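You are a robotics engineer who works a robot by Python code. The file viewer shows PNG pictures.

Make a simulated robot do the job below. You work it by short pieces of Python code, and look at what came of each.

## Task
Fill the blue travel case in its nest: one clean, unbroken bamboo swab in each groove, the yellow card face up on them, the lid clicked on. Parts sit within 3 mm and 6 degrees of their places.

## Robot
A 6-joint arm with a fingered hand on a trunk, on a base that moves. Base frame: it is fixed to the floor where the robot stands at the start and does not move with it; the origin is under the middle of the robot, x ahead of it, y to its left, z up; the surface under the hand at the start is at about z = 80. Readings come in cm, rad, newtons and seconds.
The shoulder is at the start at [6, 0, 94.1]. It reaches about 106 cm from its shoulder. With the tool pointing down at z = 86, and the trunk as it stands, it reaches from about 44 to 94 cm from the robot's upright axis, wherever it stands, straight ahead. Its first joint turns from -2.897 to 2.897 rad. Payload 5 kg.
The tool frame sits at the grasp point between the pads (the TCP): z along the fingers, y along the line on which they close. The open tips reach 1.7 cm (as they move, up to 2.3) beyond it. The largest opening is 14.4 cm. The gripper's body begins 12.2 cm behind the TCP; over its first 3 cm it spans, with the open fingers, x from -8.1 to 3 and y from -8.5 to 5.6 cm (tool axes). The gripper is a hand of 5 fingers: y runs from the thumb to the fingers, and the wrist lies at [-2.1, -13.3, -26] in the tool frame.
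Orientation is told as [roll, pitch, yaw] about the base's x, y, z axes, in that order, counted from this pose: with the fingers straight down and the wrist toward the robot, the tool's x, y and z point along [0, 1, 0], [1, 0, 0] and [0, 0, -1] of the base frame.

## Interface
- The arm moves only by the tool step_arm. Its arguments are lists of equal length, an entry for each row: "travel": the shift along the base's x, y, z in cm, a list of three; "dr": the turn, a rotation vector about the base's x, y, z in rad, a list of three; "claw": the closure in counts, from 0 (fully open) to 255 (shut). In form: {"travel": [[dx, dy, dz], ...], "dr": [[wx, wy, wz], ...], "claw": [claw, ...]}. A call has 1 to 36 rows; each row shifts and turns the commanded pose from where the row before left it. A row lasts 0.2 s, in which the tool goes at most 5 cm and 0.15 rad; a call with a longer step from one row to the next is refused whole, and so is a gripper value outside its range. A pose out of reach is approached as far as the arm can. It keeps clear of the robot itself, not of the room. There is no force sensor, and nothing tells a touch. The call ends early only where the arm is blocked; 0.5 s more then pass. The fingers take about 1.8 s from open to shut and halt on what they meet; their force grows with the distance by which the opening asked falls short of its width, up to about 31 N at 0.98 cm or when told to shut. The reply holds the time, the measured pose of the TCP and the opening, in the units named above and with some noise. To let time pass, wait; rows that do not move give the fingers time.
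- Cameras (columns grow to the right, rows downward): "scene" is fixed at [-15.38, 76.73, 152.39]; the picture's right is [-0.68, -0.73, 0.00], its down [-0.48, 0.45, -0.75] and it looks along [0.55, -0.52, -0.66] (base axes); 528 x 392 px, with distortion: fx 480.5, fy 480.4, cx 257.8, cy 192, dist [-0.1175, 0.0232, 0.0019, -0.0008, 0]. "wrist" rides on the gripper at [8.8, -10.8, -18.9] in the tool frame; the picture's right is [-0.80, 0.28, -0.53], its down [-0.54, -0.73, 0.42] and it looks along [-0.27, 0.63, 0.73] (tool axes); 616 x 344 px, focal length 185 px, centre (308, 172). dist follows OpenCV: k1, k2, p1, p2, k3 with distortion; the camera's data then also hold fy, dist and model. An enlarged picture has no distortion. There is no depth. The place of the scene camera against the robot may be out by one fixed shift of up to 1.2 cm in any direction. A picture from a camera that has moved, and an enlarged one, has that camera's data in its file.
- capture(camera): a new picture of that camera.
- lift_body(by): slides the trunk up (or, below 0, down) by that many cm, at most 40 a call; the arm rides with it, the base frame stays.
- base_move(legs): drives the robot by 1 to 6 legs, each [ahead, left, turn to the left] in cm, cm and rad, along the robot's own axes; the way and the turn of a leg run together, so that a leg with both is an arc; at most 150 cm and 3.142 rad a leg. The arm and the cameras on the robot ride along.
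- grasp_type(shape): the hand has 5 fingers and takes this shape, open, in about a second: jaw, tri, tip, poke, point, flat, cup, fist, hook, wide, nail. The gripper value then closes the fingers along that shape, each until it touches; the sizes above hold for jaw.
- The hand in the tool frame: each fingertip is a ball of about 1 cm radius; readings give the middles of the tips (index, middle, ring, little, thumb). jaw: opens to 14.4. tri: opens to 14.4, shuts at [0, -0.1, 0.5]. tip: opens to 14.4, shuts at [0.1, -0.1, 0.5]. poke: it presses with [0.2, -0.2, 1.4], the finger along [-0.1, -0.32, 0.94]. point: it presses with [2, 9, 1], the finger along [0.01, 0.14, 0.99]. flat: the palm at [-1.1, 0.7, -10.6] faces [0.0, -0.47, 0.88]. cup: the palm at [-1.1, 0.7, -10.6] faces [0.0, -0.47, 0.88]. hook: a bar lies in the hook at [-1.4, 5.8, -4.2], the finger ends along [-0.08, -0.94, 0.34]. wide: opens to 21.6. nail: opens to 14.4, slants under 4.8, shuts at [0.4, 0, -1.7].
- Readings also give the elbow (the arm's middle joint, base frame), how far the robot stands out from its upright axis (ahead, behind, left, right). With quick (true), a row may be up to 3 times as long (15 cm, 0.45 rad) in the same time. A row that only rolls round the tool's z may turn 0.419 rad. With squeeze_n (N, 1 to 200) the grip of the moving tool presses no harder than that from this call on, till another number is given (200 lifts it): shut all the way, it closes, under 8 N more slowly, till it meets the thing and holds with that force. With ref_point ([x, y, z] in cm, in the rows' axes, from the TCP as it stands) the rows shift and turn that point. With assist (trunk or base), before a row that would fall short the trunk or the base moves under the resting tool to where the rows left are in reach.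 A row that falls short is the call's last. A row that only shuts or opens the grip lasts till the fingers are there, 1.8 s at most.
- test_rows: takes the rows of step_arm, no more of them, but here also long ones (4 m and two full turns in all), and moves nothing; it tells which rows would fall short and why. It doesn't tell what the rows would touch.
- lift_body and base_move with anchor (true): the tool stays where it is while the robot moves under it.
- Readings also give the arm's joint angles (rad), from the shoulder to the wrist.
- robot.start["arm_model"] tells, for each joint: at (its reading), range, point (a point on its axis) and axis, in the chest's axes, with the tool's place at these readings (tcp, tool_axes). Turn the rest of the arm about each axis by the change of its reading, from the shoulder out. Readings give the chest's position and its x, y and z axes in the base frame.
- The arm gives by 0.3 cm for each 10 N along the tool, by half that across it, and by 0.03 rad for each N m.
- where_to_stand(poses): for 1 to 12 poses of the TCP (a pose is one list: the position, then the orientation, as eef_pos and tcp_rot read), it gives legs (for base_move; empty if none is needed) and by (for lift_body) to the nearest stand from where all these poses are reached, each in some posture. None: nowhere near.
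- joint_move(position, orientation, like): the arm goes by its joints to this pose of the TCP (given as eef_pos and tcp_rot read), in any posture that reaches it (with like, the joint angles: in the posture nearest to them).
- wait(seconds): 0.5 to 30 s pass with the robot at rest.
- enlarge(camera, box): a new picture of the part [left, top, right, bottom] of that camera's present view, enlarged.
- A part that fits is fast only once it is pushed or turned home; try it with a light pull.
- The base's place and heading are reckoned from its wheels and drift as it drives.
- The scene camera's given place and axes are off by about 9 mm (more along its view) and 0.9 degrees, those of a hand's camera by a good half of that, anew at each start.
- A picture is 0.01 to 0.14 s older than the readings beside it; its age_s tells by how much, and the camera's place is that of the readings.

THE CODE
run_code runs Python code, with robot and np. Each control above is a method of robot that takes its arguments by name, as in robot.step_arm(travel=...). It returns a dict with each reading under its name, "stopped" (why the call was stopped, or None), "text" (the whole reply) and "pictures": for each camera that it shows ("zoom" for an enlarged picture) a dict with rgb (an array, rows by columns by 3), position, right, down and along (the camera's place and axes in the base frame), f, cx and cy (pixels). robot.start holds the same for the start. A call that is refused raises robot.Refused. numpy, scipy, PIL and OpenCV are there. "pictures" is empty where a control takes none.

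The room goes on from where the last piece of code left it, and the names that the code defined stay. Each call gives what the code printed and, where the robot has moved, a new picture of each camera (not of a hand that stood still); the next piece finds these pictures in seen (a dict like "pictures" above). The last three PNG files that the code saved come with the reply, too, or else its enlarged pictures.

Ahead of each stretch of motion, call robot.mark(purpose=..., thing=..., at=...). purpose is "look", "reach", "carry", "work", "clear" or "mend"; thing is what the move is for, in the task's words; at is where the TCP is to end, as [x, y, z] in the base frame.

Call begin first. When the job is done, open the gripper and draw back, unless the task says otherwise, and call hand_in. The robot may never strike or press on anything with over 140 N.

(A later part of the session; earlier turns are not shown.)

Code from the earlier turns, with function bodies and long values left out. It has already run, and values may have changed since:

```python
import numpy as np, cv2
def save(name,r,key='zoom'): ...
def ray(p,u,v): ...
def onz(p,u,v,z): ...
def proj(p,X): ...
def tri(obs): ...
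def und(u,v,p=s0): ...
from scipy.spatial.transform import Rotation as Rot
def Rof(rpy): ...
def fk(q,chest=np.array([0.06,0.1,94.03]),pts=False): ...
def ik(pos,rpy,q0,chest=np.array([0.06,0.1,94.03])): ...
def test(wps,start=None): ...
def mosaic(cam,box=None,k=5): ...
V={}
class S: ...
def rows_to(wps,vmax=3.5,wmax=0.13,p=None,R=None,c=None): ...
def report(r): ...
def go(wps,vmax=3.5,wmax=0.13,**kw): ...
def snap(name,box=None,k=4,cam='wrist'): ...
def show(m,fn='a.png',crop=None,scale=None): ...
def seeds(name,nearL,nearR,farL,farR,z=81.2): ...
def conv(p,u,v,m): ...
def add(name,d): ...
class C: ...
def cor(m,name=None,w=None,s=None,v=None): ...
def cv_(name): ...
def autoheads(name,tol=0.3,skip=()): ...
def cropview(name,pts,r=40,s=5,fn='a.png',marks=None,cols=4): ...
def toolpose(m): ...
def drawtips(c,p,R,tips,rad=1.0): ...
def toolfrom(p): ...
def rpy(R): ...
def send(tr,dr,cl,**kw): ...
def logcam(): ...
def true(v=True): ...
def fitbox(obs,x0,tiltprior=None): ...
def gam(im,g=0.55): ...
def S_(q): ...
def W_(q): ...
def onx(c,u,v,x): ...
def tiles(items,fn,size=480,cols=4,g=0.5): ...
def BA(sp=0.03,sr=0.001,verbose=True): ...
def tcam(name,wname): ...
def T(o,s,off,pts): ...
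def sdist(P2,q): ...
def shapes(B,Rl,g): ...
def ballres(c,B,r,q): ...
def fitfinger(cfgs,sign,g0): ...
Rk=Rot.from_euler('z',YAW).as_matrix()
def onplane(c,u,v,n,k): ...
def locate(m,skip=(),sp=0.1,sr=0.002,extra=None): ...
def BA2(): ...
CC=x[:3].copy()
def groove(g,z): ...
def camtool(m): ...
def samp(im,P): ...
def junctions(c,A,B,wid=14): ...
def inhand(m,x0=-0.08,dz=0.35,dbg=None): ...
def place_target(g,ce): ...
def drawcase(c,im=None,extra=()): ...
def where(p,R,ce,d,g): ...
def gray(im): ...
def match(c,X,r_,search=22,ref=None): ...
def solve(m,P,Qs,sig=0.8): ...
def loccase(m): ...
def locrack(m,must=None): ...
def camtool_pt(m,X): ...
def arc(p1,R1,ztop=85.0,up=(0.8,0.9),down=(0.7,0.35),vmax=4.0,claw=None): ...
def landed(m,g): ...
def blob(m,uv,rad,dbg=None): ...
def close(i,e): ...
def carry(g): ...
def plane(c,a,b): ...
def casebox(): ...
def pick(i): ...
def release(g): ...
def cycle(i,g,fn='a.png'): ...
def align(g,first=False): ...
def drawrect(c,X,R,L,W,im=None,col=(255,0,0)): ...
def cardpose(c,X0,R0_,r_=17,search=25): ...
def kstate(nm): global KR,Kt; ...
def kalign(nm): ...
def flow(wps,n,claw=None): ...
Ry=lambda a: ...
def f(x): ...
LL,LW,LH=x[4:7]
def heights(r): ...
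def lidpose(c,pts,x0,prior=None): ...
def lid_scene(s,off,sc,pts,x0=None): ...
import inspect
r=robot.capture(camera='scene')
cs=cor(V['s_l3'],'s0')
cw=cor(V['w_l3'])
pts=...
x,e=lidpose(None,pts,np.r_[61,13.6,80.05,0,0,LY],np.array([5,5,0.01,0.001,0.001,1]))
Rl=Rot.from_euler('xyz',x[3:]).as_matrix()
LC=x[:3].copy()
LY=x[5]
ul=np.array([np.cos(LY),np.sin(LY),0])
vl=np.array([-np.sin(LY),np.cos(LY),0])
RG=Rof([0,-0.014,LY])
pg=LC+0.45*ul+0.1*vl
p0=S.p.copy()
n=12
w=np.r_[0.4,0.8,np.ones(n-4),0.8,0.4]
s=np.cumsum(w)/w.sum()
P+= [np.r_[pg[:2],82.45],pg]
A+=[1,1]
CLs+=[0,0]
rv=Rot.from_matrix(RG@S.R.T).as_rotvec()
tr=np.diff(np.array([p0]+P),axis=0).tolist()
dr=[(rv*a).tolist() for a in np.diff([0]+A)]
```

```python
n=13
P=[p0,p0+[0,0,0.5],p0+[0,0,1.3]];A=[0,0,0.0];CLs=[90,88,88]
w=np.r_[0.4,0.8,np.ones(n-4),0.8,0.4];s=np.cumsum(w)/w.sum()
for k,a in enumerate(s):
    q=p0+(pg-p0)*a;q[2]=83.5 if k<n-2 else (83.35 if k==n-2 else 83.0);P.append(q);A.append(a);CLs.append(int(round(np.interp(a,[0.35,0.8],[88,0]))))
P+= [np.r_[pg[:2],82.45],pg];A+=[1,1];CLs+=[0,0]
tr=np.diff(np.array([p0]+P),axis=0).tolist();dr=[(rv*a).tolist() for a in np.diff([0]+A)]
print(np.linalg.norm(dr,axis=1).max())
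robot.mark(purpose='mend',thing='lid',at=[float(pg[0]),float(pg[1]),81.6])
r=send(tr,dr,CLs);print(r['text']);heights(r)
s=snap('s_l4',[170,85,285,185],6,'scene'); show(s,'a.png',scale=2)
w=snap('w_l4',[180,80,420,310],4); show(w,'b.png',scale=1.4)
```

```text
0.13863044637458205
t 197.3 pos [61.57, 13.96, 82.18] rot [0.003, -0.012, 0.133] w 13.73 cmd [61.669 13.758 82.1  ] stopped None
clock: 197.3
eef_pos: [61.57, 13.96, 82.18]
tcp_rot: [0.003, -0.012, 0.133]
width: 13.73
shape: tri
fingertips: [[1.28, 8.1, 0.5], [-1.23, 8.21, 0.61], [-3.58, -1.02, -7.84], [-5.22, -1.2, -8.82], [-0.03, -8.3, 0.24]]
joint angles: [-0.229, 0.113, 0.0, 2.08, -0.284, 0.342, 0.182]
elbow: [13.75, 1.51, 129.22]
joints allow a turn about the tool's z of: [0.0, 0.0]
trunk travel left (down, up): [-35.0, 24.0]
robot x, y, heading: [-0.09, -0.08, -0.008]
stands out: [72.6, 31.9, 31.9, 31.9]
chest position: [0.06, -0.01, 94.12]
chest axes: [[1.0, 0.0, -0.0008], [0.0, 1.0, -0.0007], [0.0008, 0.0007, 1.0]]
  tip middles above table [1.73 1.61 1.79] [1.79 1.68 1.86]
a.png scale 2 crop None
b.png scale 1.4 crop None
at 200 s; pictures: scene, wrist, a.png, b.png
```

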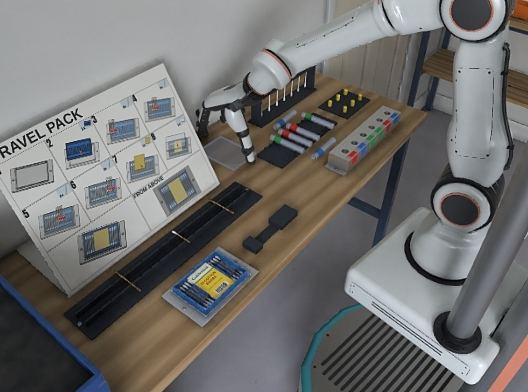

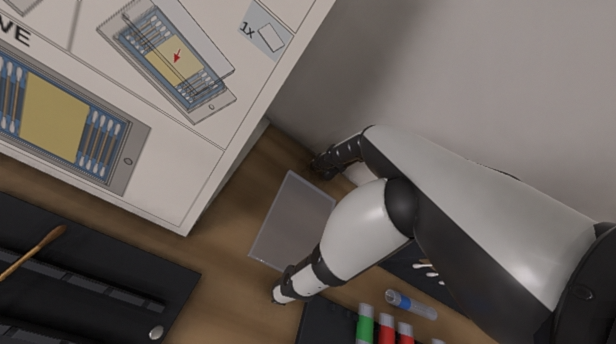

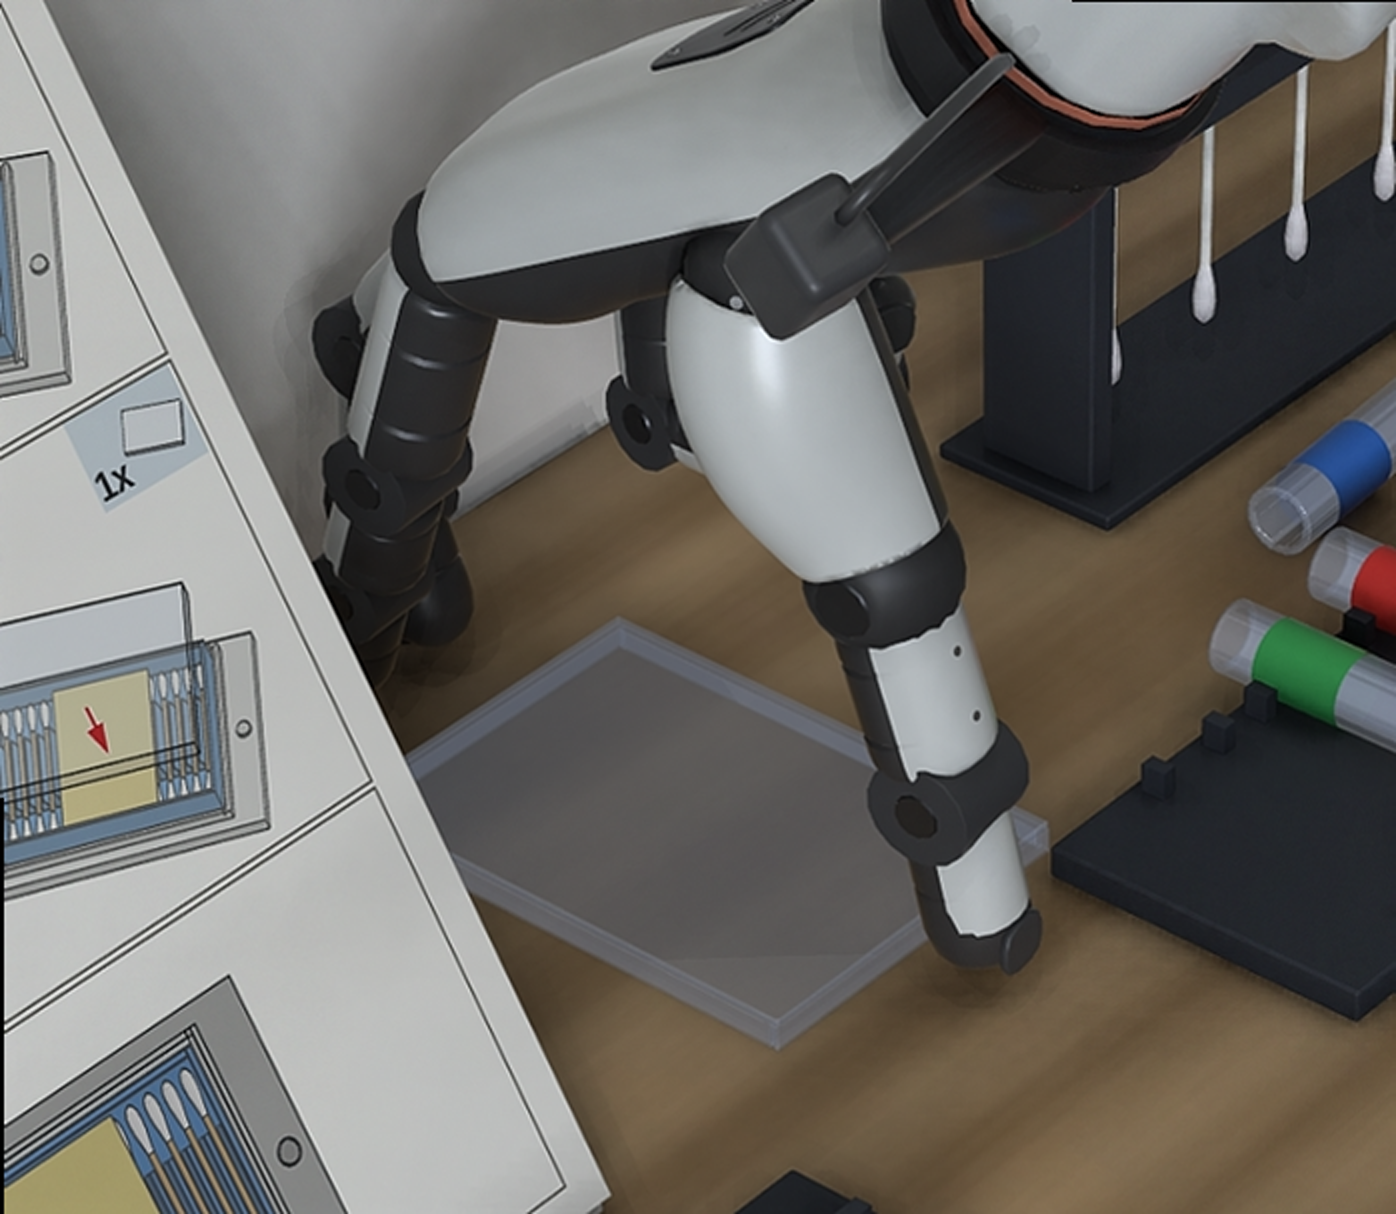

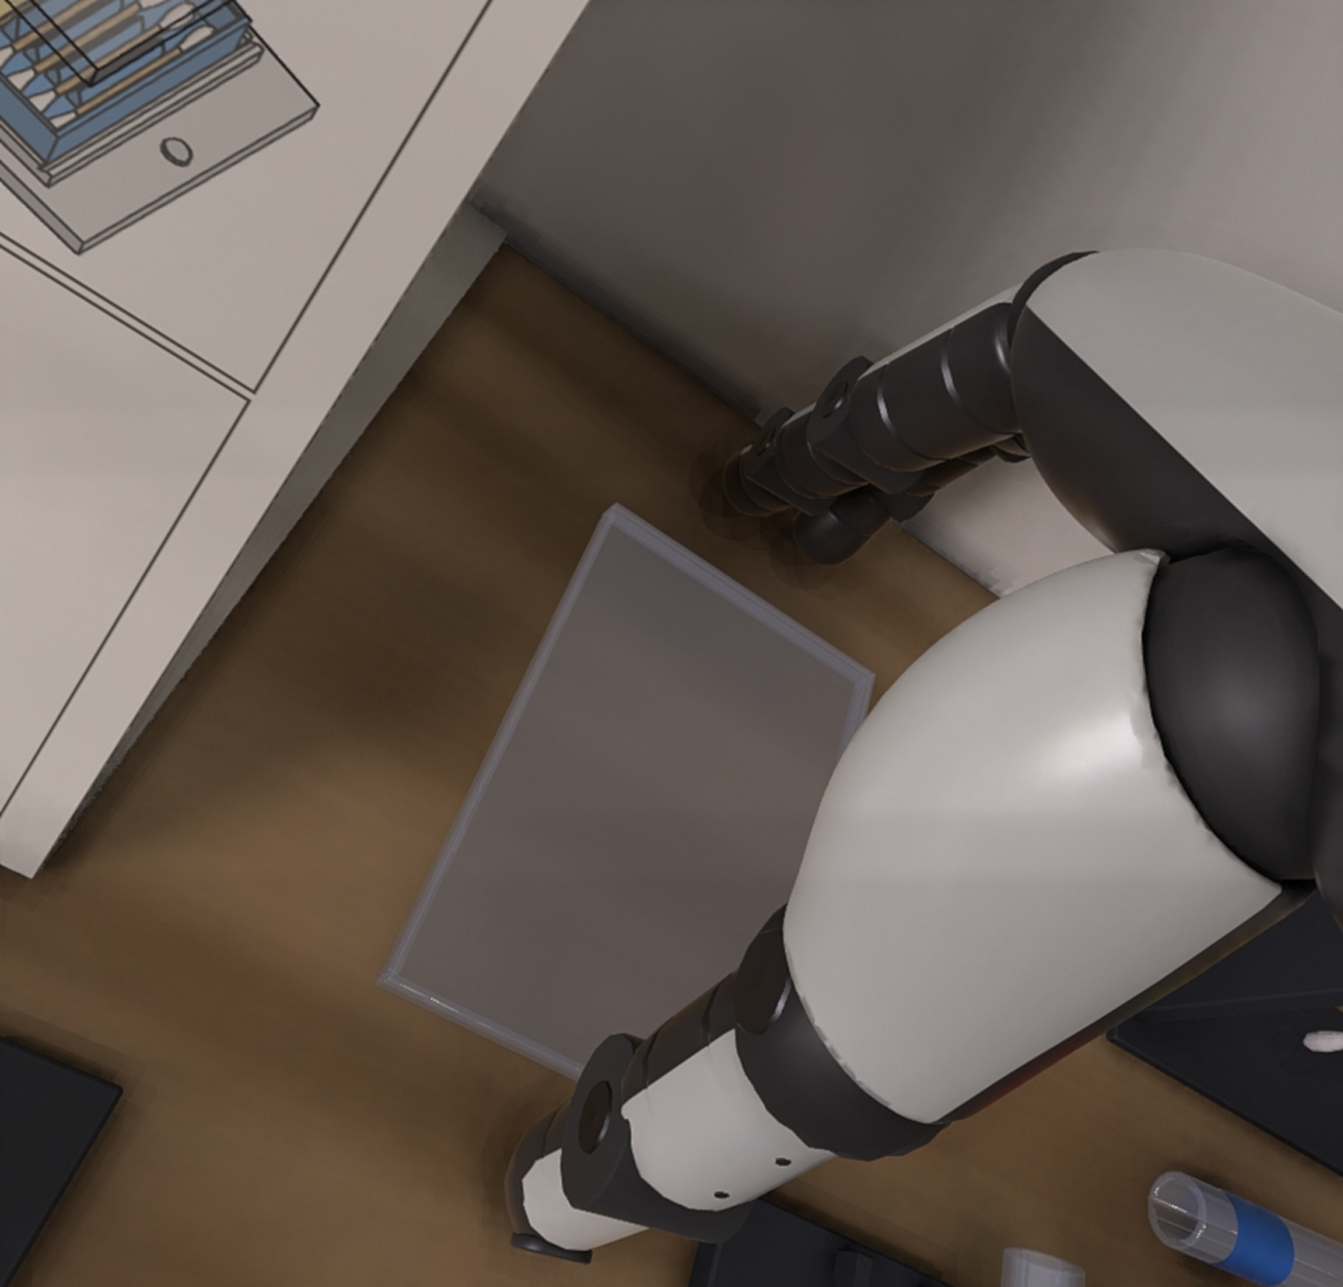

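```python
RG=Rof([-0.02,-0.019,LY])
pg=LC+0.08*ul+np.array([0.08,-0.15,0]);pg[2]=81.35
robot.mark(purpose='reach',thing='lid',at=pg.tolist())
r=go([(np.r_[pg[:2],81.7],RG,14),(pg,RG,26),(pg,RG,26)]);print(r['fingertips']);heights(r)
s=snap('s_l5',[190,110,275,180],6,'scene'); show(s,'a.png',scale=2.5)
w=snap('w_l5',[230,120,380,310],5); show(w,'b.png',scale=1.4)
```

```text
t 201.4 pos [61.31, 13.69, 81.52] rot [-0.017, -0.016, 0.134] w 13.08 cmd [61.396 13.461 81.35 ] stopped None
[[1.31, 7.48, 0.72], [-1.29, 7.64, 0.63], [-3.64, -0.98, -8.31], [-5.06, -1.05, -9.2], [-0.03, -7.46, 0.53]]
  tip middles above table [0.85 0.98 0.82] [0.96 1.1  0.94]
a.png scale 2.5 crop None
b.png scale 1.4 crop None
at 201 s; pictures: scene, wrist, a.png, b.png
```

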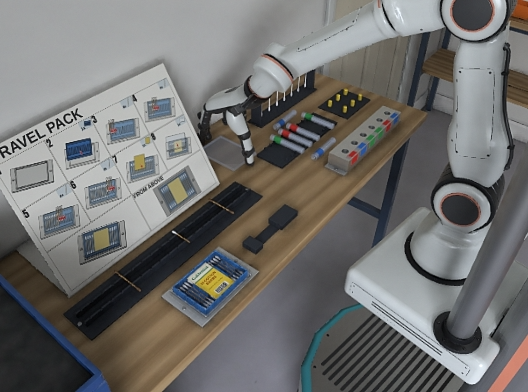

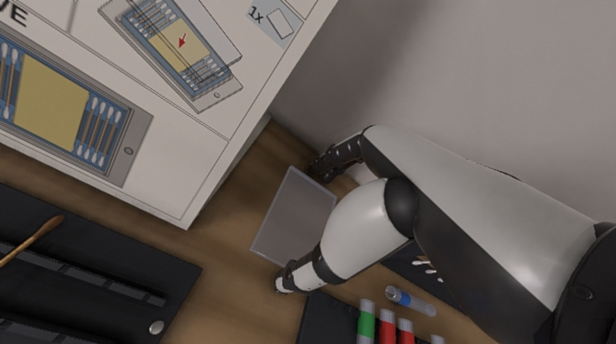

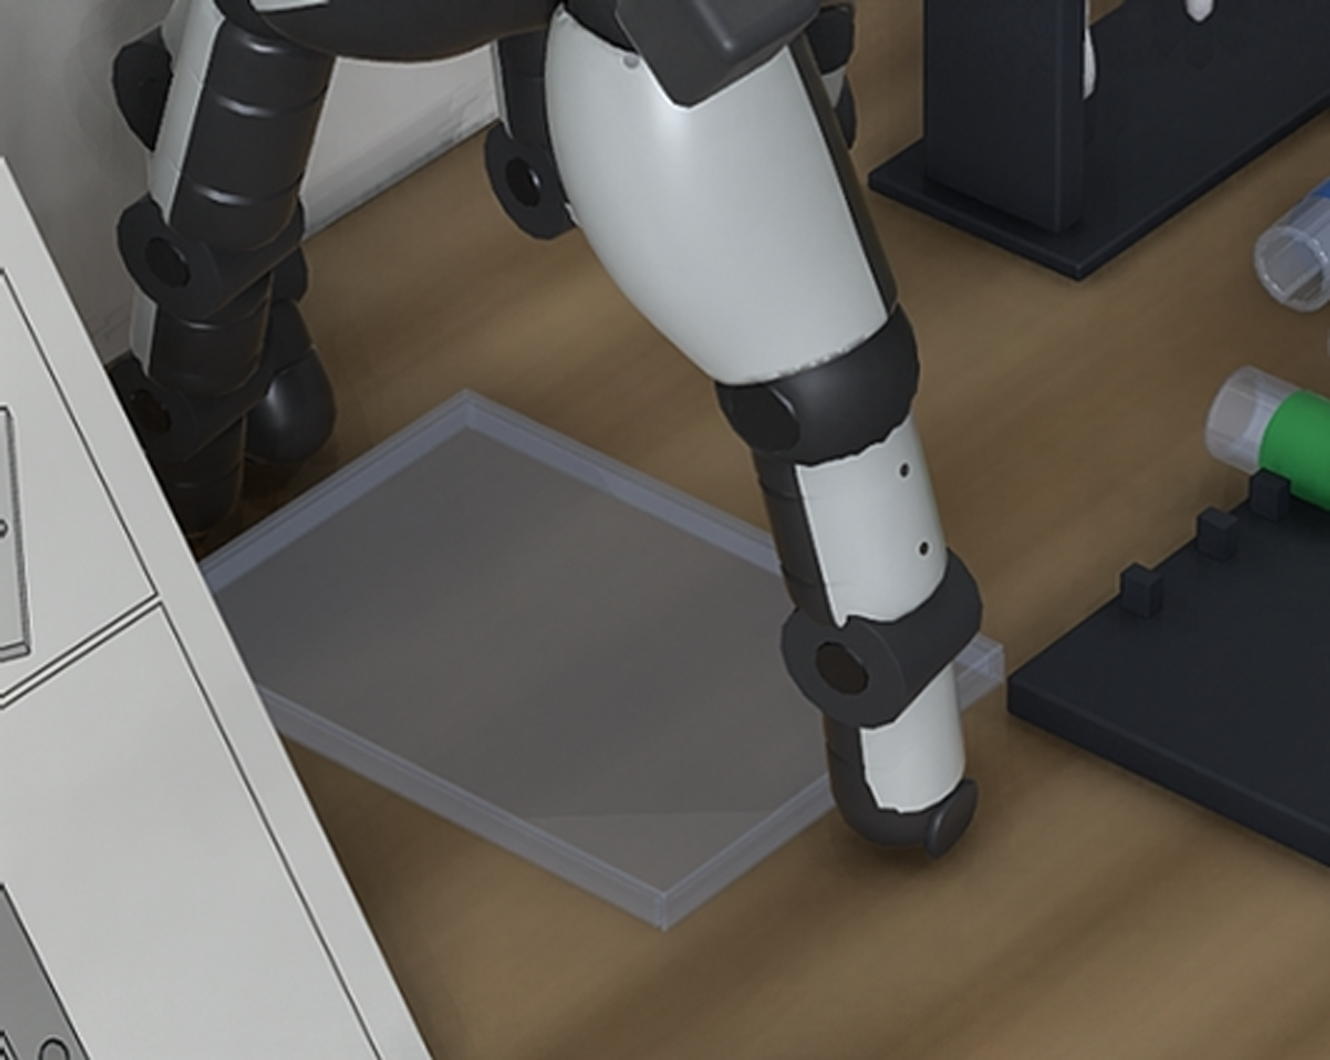

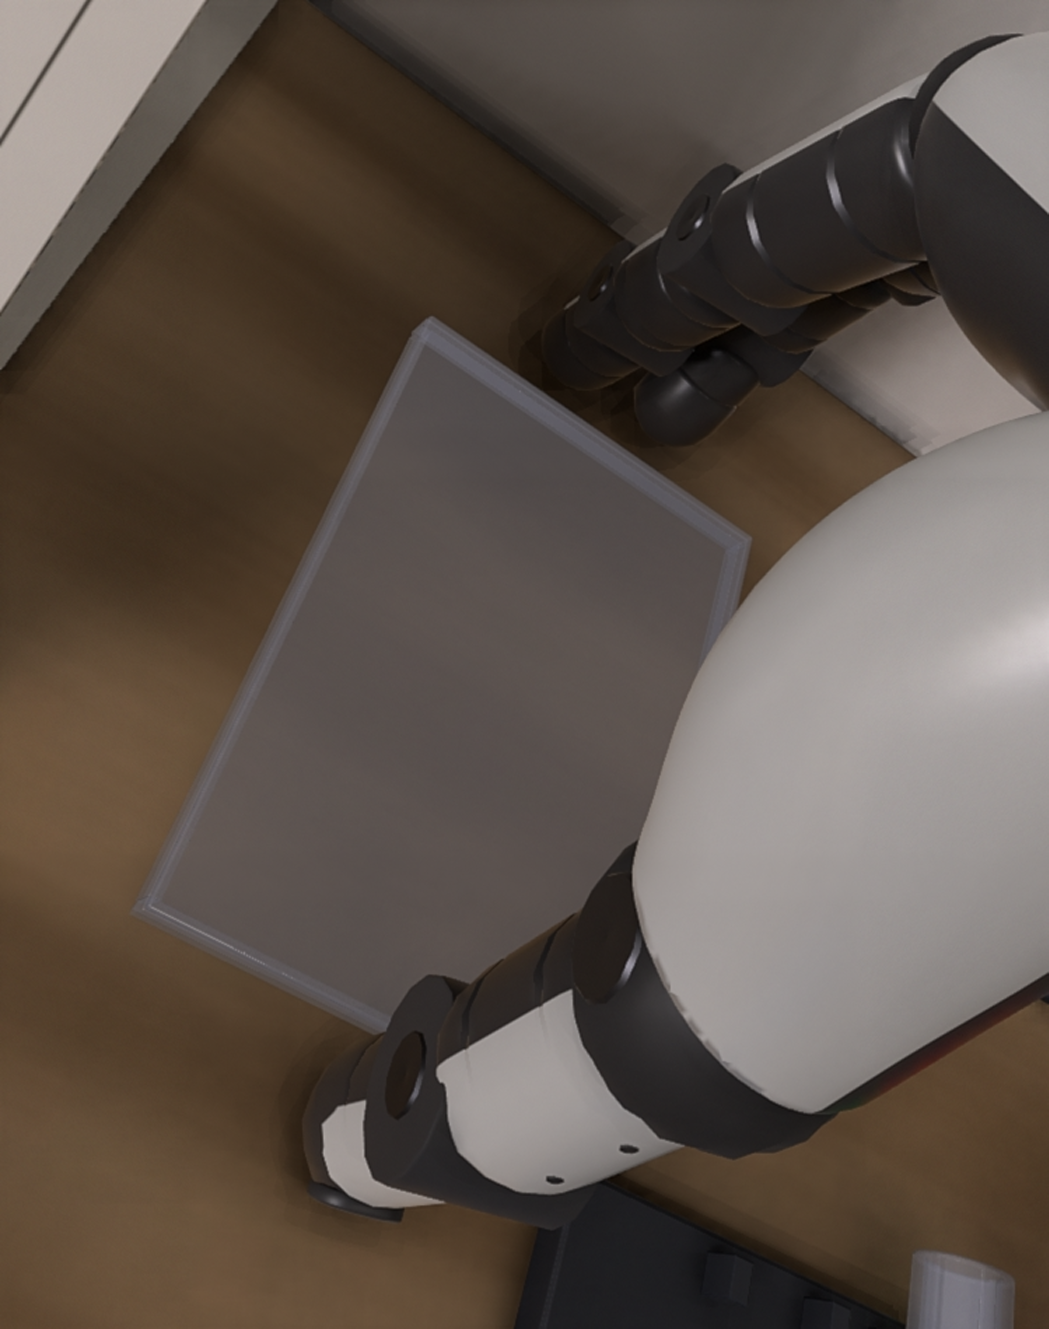

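```python
r=send([[0,0,0]]*2,[[0,0,0]]*2,[58,58],squeeze_n=5);print(r['fingertips']);heights(r)
s=snap('s_l6',[190,110,275,180],6,'scene'); show(s,'a.png',scale=2.5)
w=snap('w_l6',[230,120,380,310],5); show(w,'b.png',scale=1.4)
```

```text
t 202.3 pos [61.26, 13.7, 81.53] rot [-0.017, -0.01, 0.134] w 12.85 cmd [61.396 13.461 81.35 ] stopped None
[[1.36, 7.4, 0.72], [-1.21, 7.45, 0.44], [-3.5, -0.68, -9.11], [-5.2, -0.87, -9.81], [-0.1, -7.2, 0.52]]
  tip middles above table [0.81 1.14 0.89] [0.86 1.19 0.93]
a.png scale 2.5 crop None
b.png scale 1.4 crop None
at 202 s; pictures: scene, wrist, a.png, b.png
```

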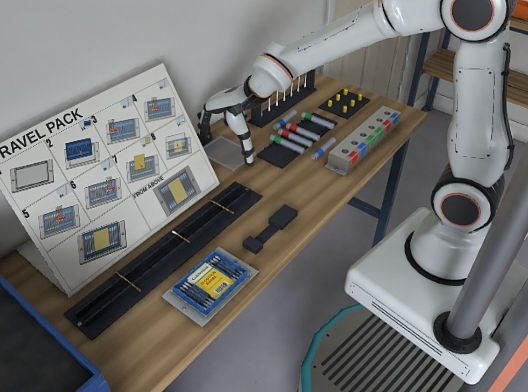

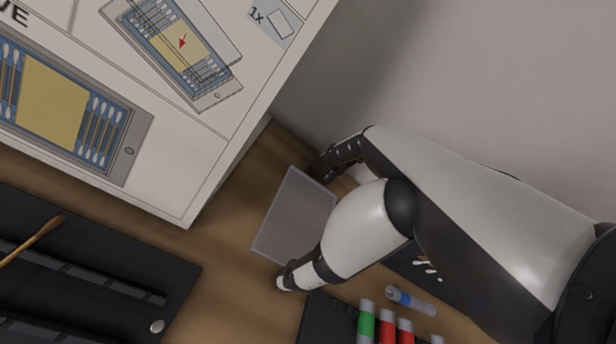

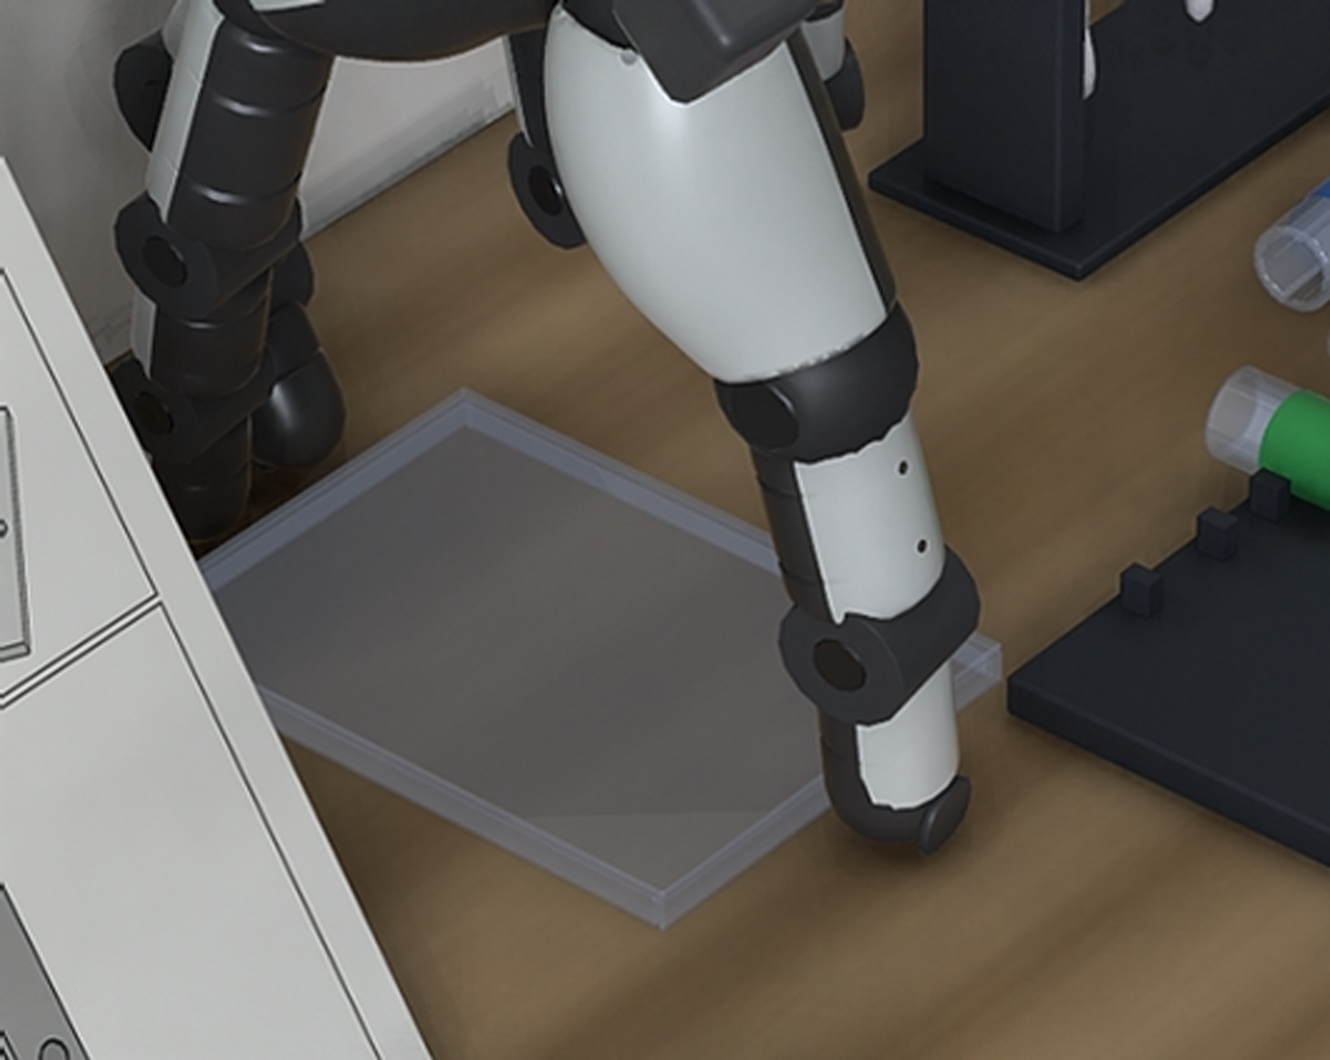

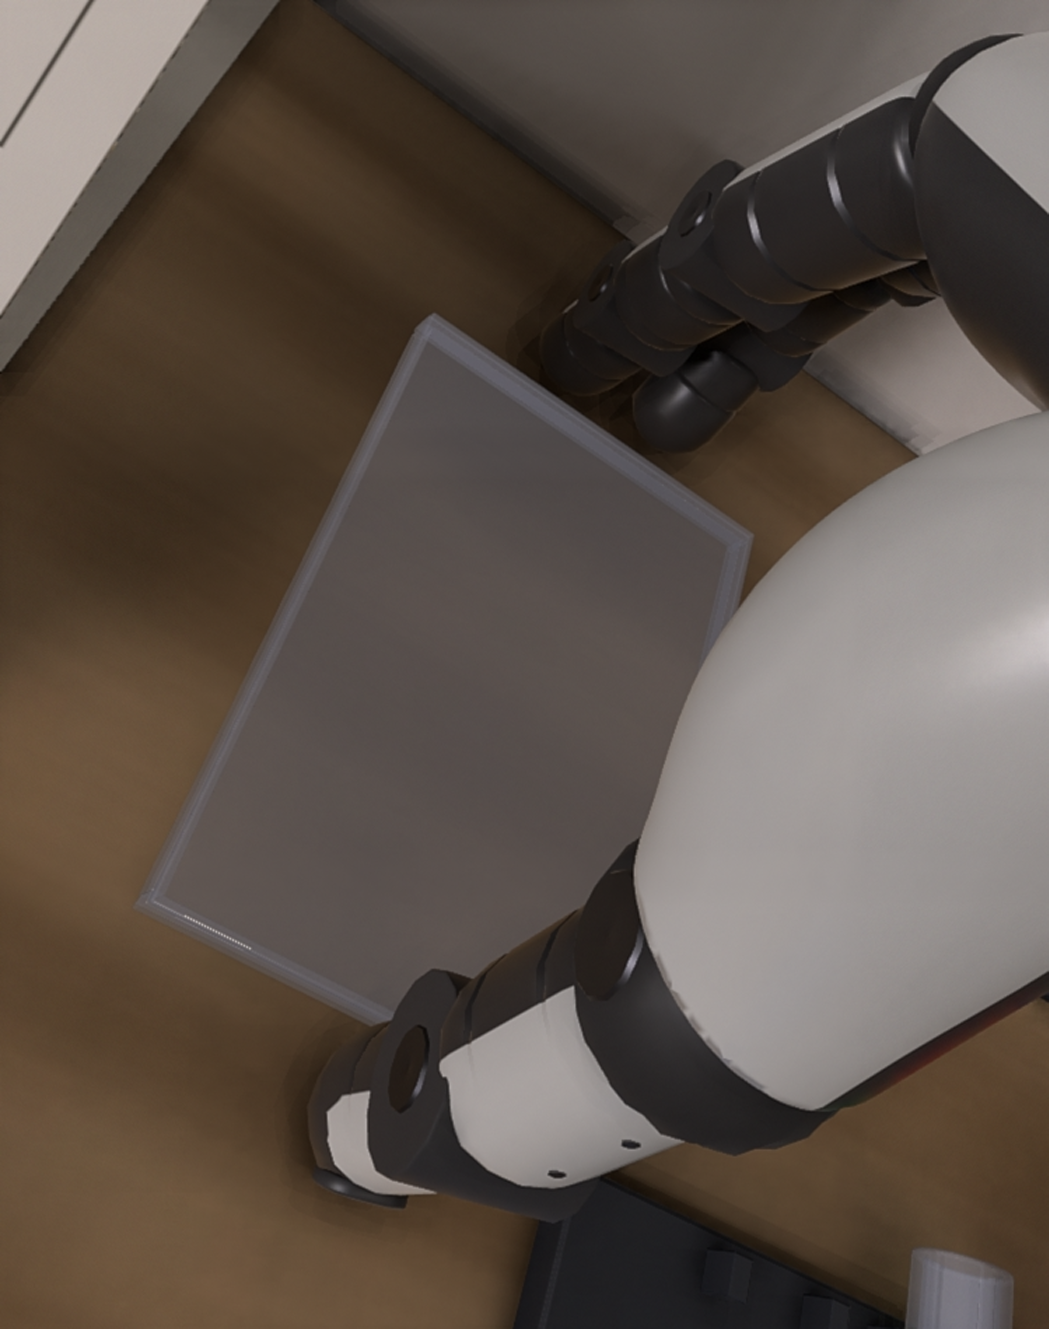

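```python
r=send([[0,0,0.07],[0,0,0],[0,0,0]],[[0,0,0]]*3,[58,58,58],squeeze_n=8);print(r['fingertips']);heights(r)
s=snap('s_l7',[190,110,275,180],6,'scene'); show(s,'a.png',scale=2.5)
w=snap('w_l7',[230,120,380,310],5); show(w,'b.png',scale=1.4)
```

```text
t 203.4 pos [61.23, 13.79, 81.59] rot [-0.018, -0.009, 0.133] w 12.27 cmd [61.396 13.461 81.42 ] stopped None
[[1.33, 7.06, 0.59], [-1.22, 7.01, 0.66], [-3.57, -0.55, -9.22], [-5.27, -0.78, -10.0], [0.01, -6.84, 0.56]]
  tip middles above table [0.99 0.97 0.92] [0.98 0.96 0.91]
a.png scale 2.5 crop None
b.png scale 1.4 crop None
at 203 s; pictures: scene, wrist, a.png, b.png
```

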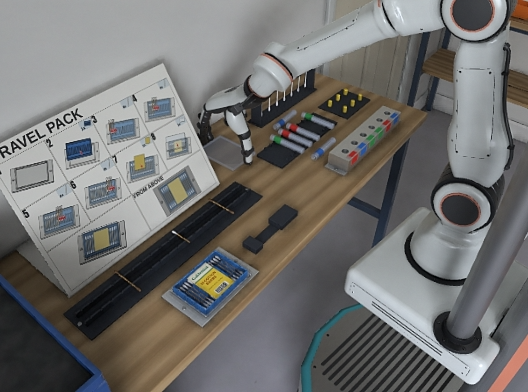

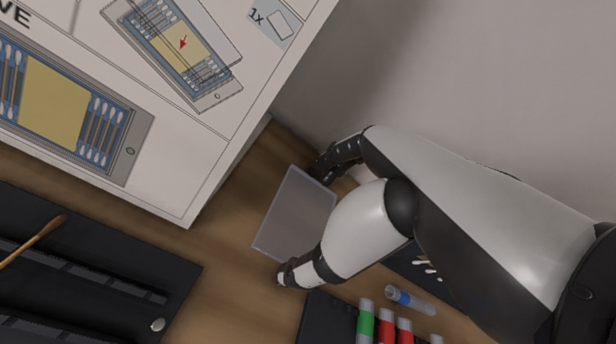

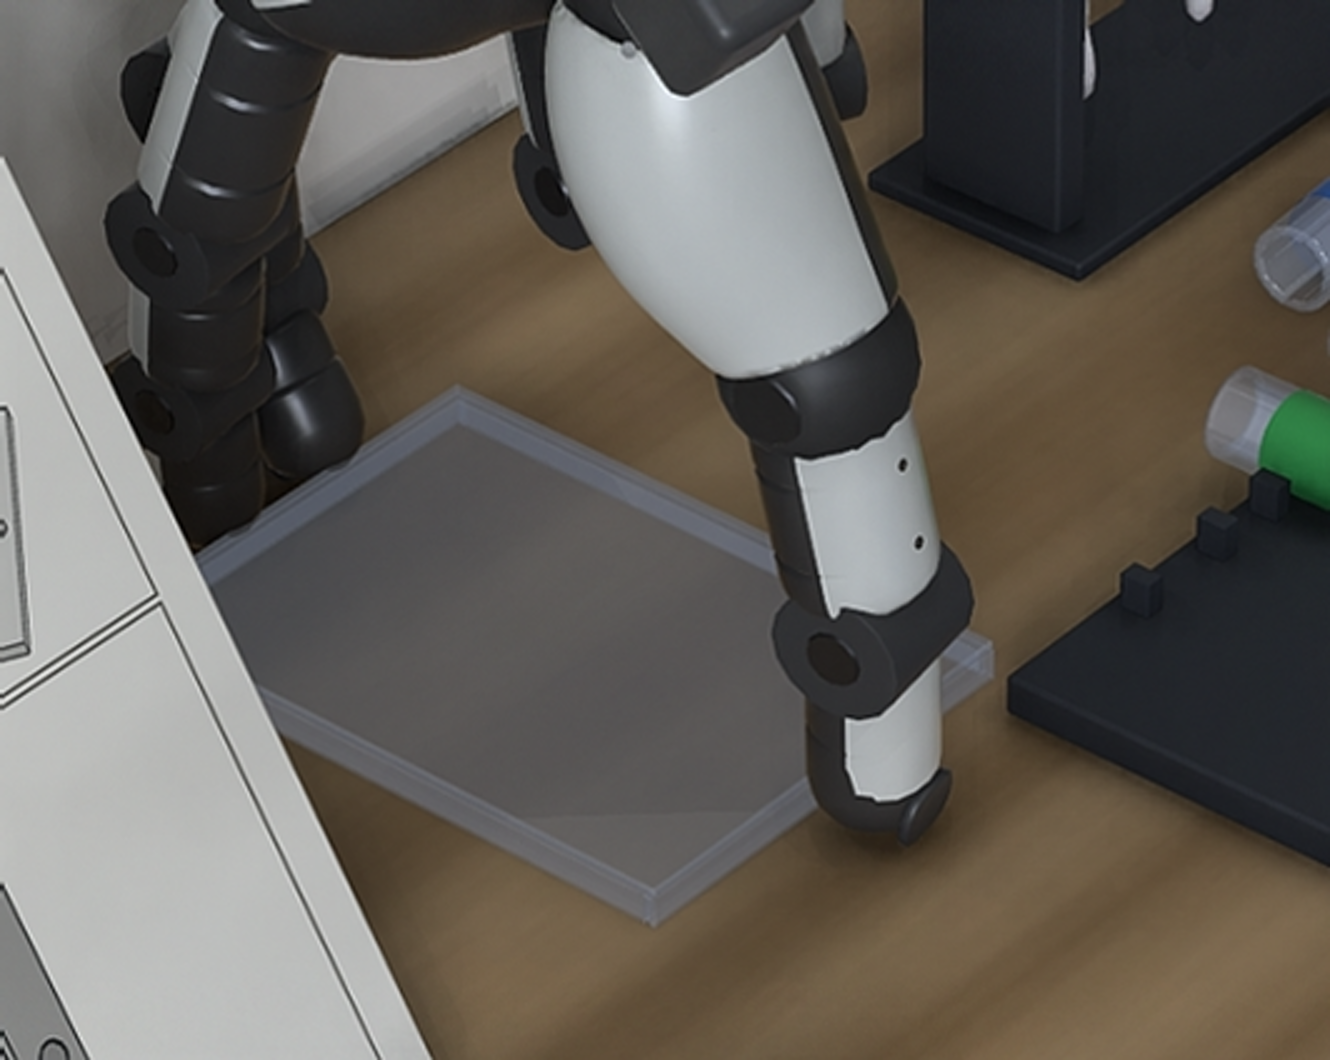

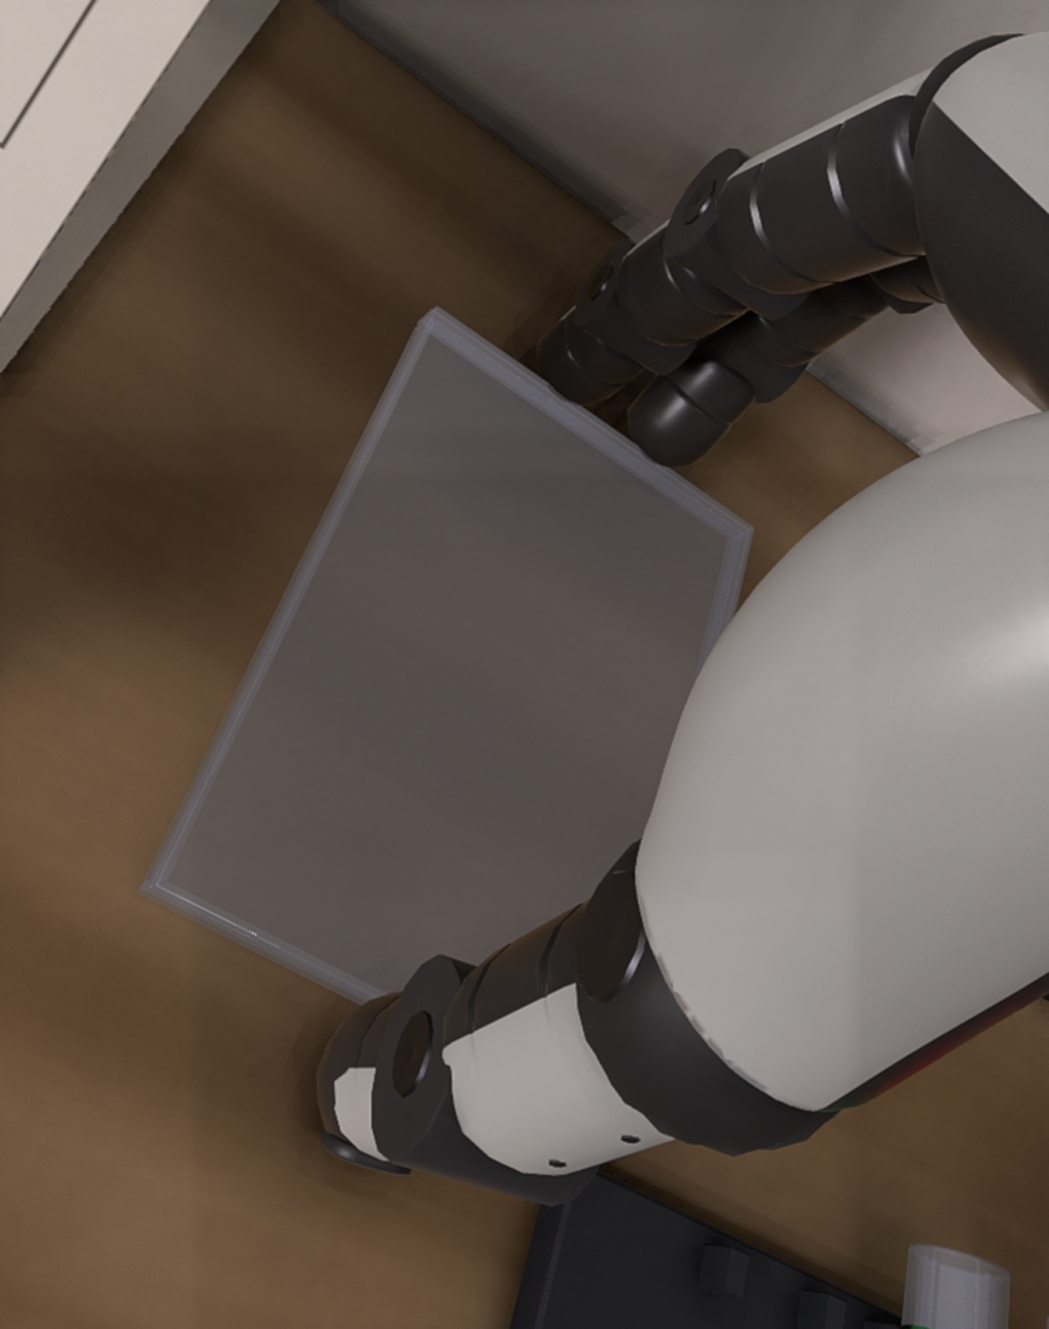

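```python
robot.mark(purpose='carry',thing='lid',at=[float(CC[0]),float(CC[1]),83.0])
r=send([[0,0,0.15],[0,0,0.3],[0,0,0.4],[0,0,0.3]],[[0,0,0]]*4,[58]*4,squeeze_n=6);print(r['fingertips']);heights(r)
s=snap('s_l8',[190,110,275,180],6,'scene'); show(s,'a.png',scale=2.5)
w=snap('w_l8',[230,120,380,310],5); show(w,'b.png',scale=1.4)
```

```text
t 204.7 pos [61.31, 13.51, 82.55] rot [-0.018, -0.015, 0.133] w 11.89 cmd [61.396 13.461 82.57 ] stopped None
[[1.19, 6.97, 0.59], [-1.23, 6.89, 0.49], [-3.69, -0.64, -9.35], [-5.27, -0.78, -10.0], [0.01, -6.84, 0.56]]
  tip middles above table [1.99 2.14 1.84] [1.95 2.09 1.79]
a.png scale 2.5 crop None
b.png scale 1.4 crop None
at 205 s; pictures: scene, wrist, a.png, b.png
```

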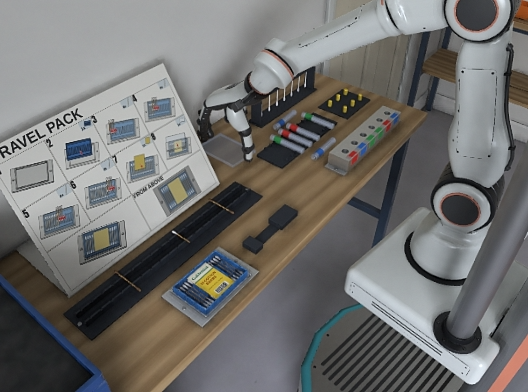

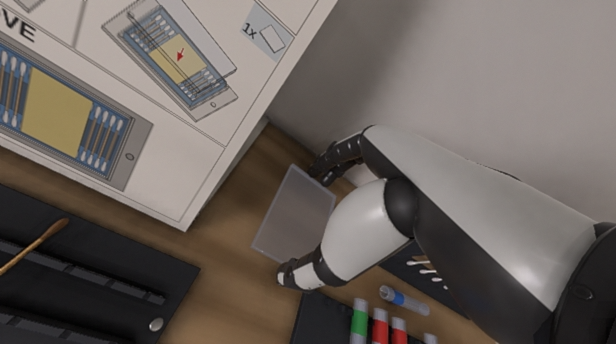

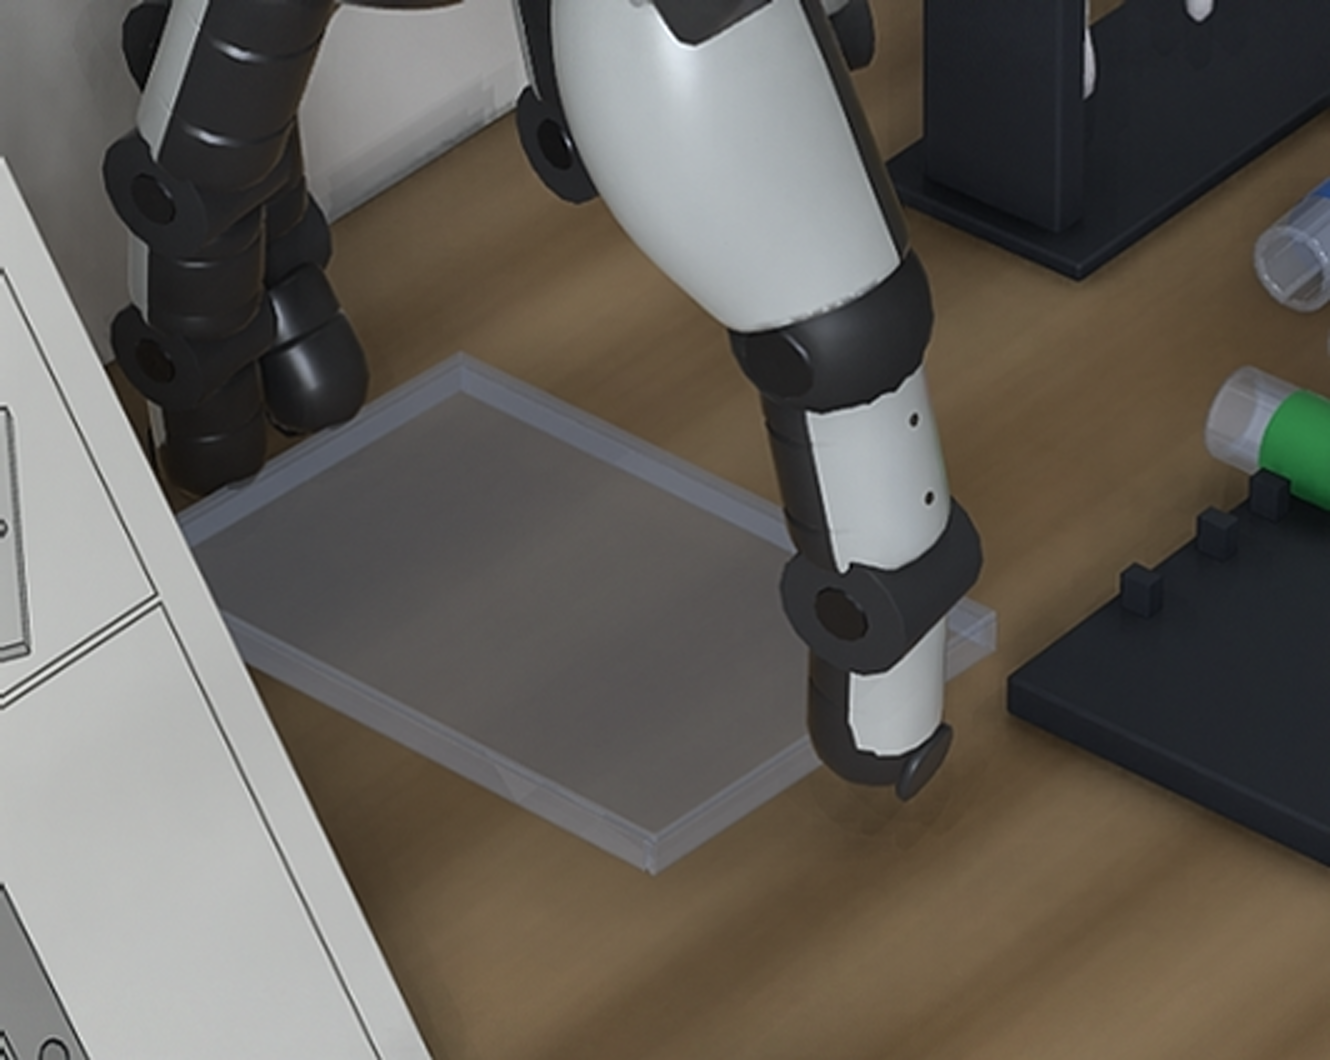

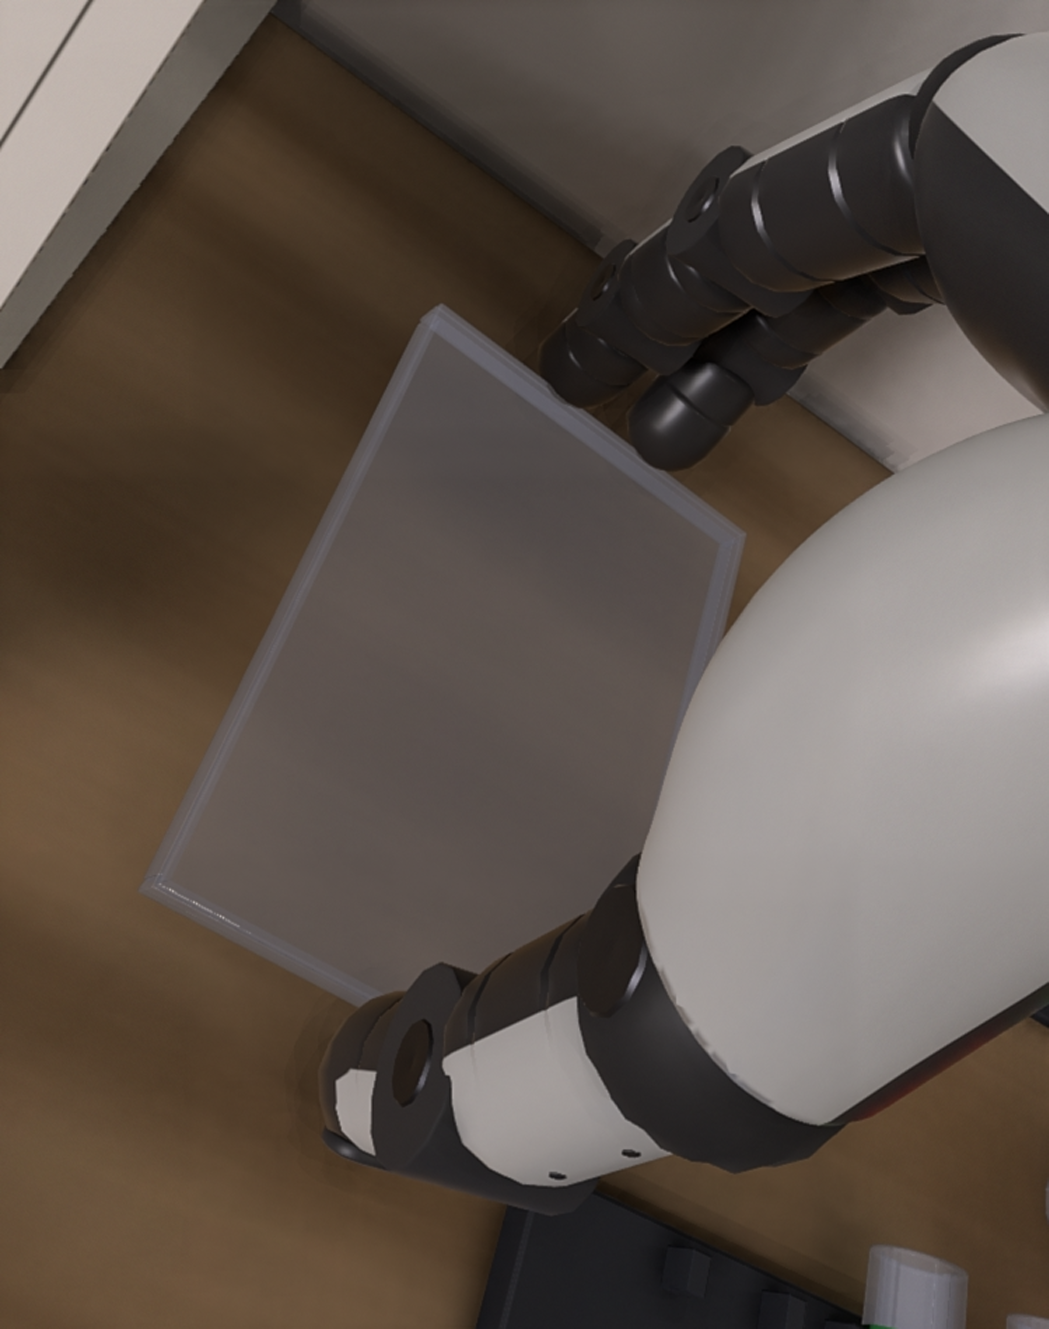

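```python
def fitlid(pts,x0,prior=None):
    x,e=lidpose(None,pts,x0,prior);print('lid',x[:3].round(3),(Rk.T@x[:3]).round(3),np.rad2deg(x[3:]).round(2),e.round(1));return x
out={}
for nm,ws,ss in [('7',[((1,1,1),(436,307)),((1,-1,1),(753,528)),((-1,1,0),(139,888)),((-1,1,1),(155,875))],[((1,-1,1),(457,385)),((-1,-1,1),(993,643)),((-1,1,1),(652,891)),((-1,1,0),(652,926))]),
                 ('8',[((1,1,1),(441,304)),((1,-1,1),(745,535)),((-1,1,0),(139,887)),((-1,1,1),(156,874))],[((1,-1,1),(461,351)),((-1,-1,1),(996,613)),((-1,1,1),(652,839)),((-1,1,0),(652,875))])]:
    cw=cor(V['w_l'+nm]);cs=cor(V['s_l'+nm],'s0')
    pts=[(cw,l,np.array(q)/1.4) for l,q in ws]+[(cs,l,np.array(q)/2.5) for l,q in ss]
    x=fitlid(pts,np.r_[LC,0,0,LY]);out[nm]=x
    pt,Rt=toolfrom(V['w_l'+nm]);Rl=Rot.from_euler('xyz',x[3:]).as_matrix()
    print('  in tool',Rt.T@(x[:3]-pt),'tool',pt,rpy(Rt))
    im=drawrect(cw,x[:3]+Rl@[0,0,LH],Rl,LL,LW); im=drawrect(cw,x[:3],Rl,LL,LW,im,(0,255,0)); show(im,'a.png' if nm=='7' else 'b.png',scale=1.8)
```

```text
lid [61.455 13.718 79.869] [62.777  4.896 79.869] [-0.4   0.69  7.52] [ 0.6 -0.   0.6  0.1 -0.5 -0.9  0.7  2.9  0.1  1.3 -1.7 -1.  -2.  -0.5 -1.2  1. ]
  in tool [0.134 0.179 1.714] tool [61.277 13.59  81.584] [-0.018 -0.009  0.134]
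a.png scale 1.8 crop None
lid [61.344 13.796 80.82 ] [62.678  4.988 80.82 ] [2.44 0.57 7.25] [ 0.5  0.3  1.4  0.1 -1.1 -0.9  1.2  3.6 -0.6  1.9 -1.8 -1.  -2.5 -0.8 -2.4  0.9]
  in tool [0.19  0.096 1.681] tool [61.246 13.621 82.503] [-0.018 -0.015  0.134]
b.png scale 1.8 crop None
at 205 s; pictures: a.png, b.png
```

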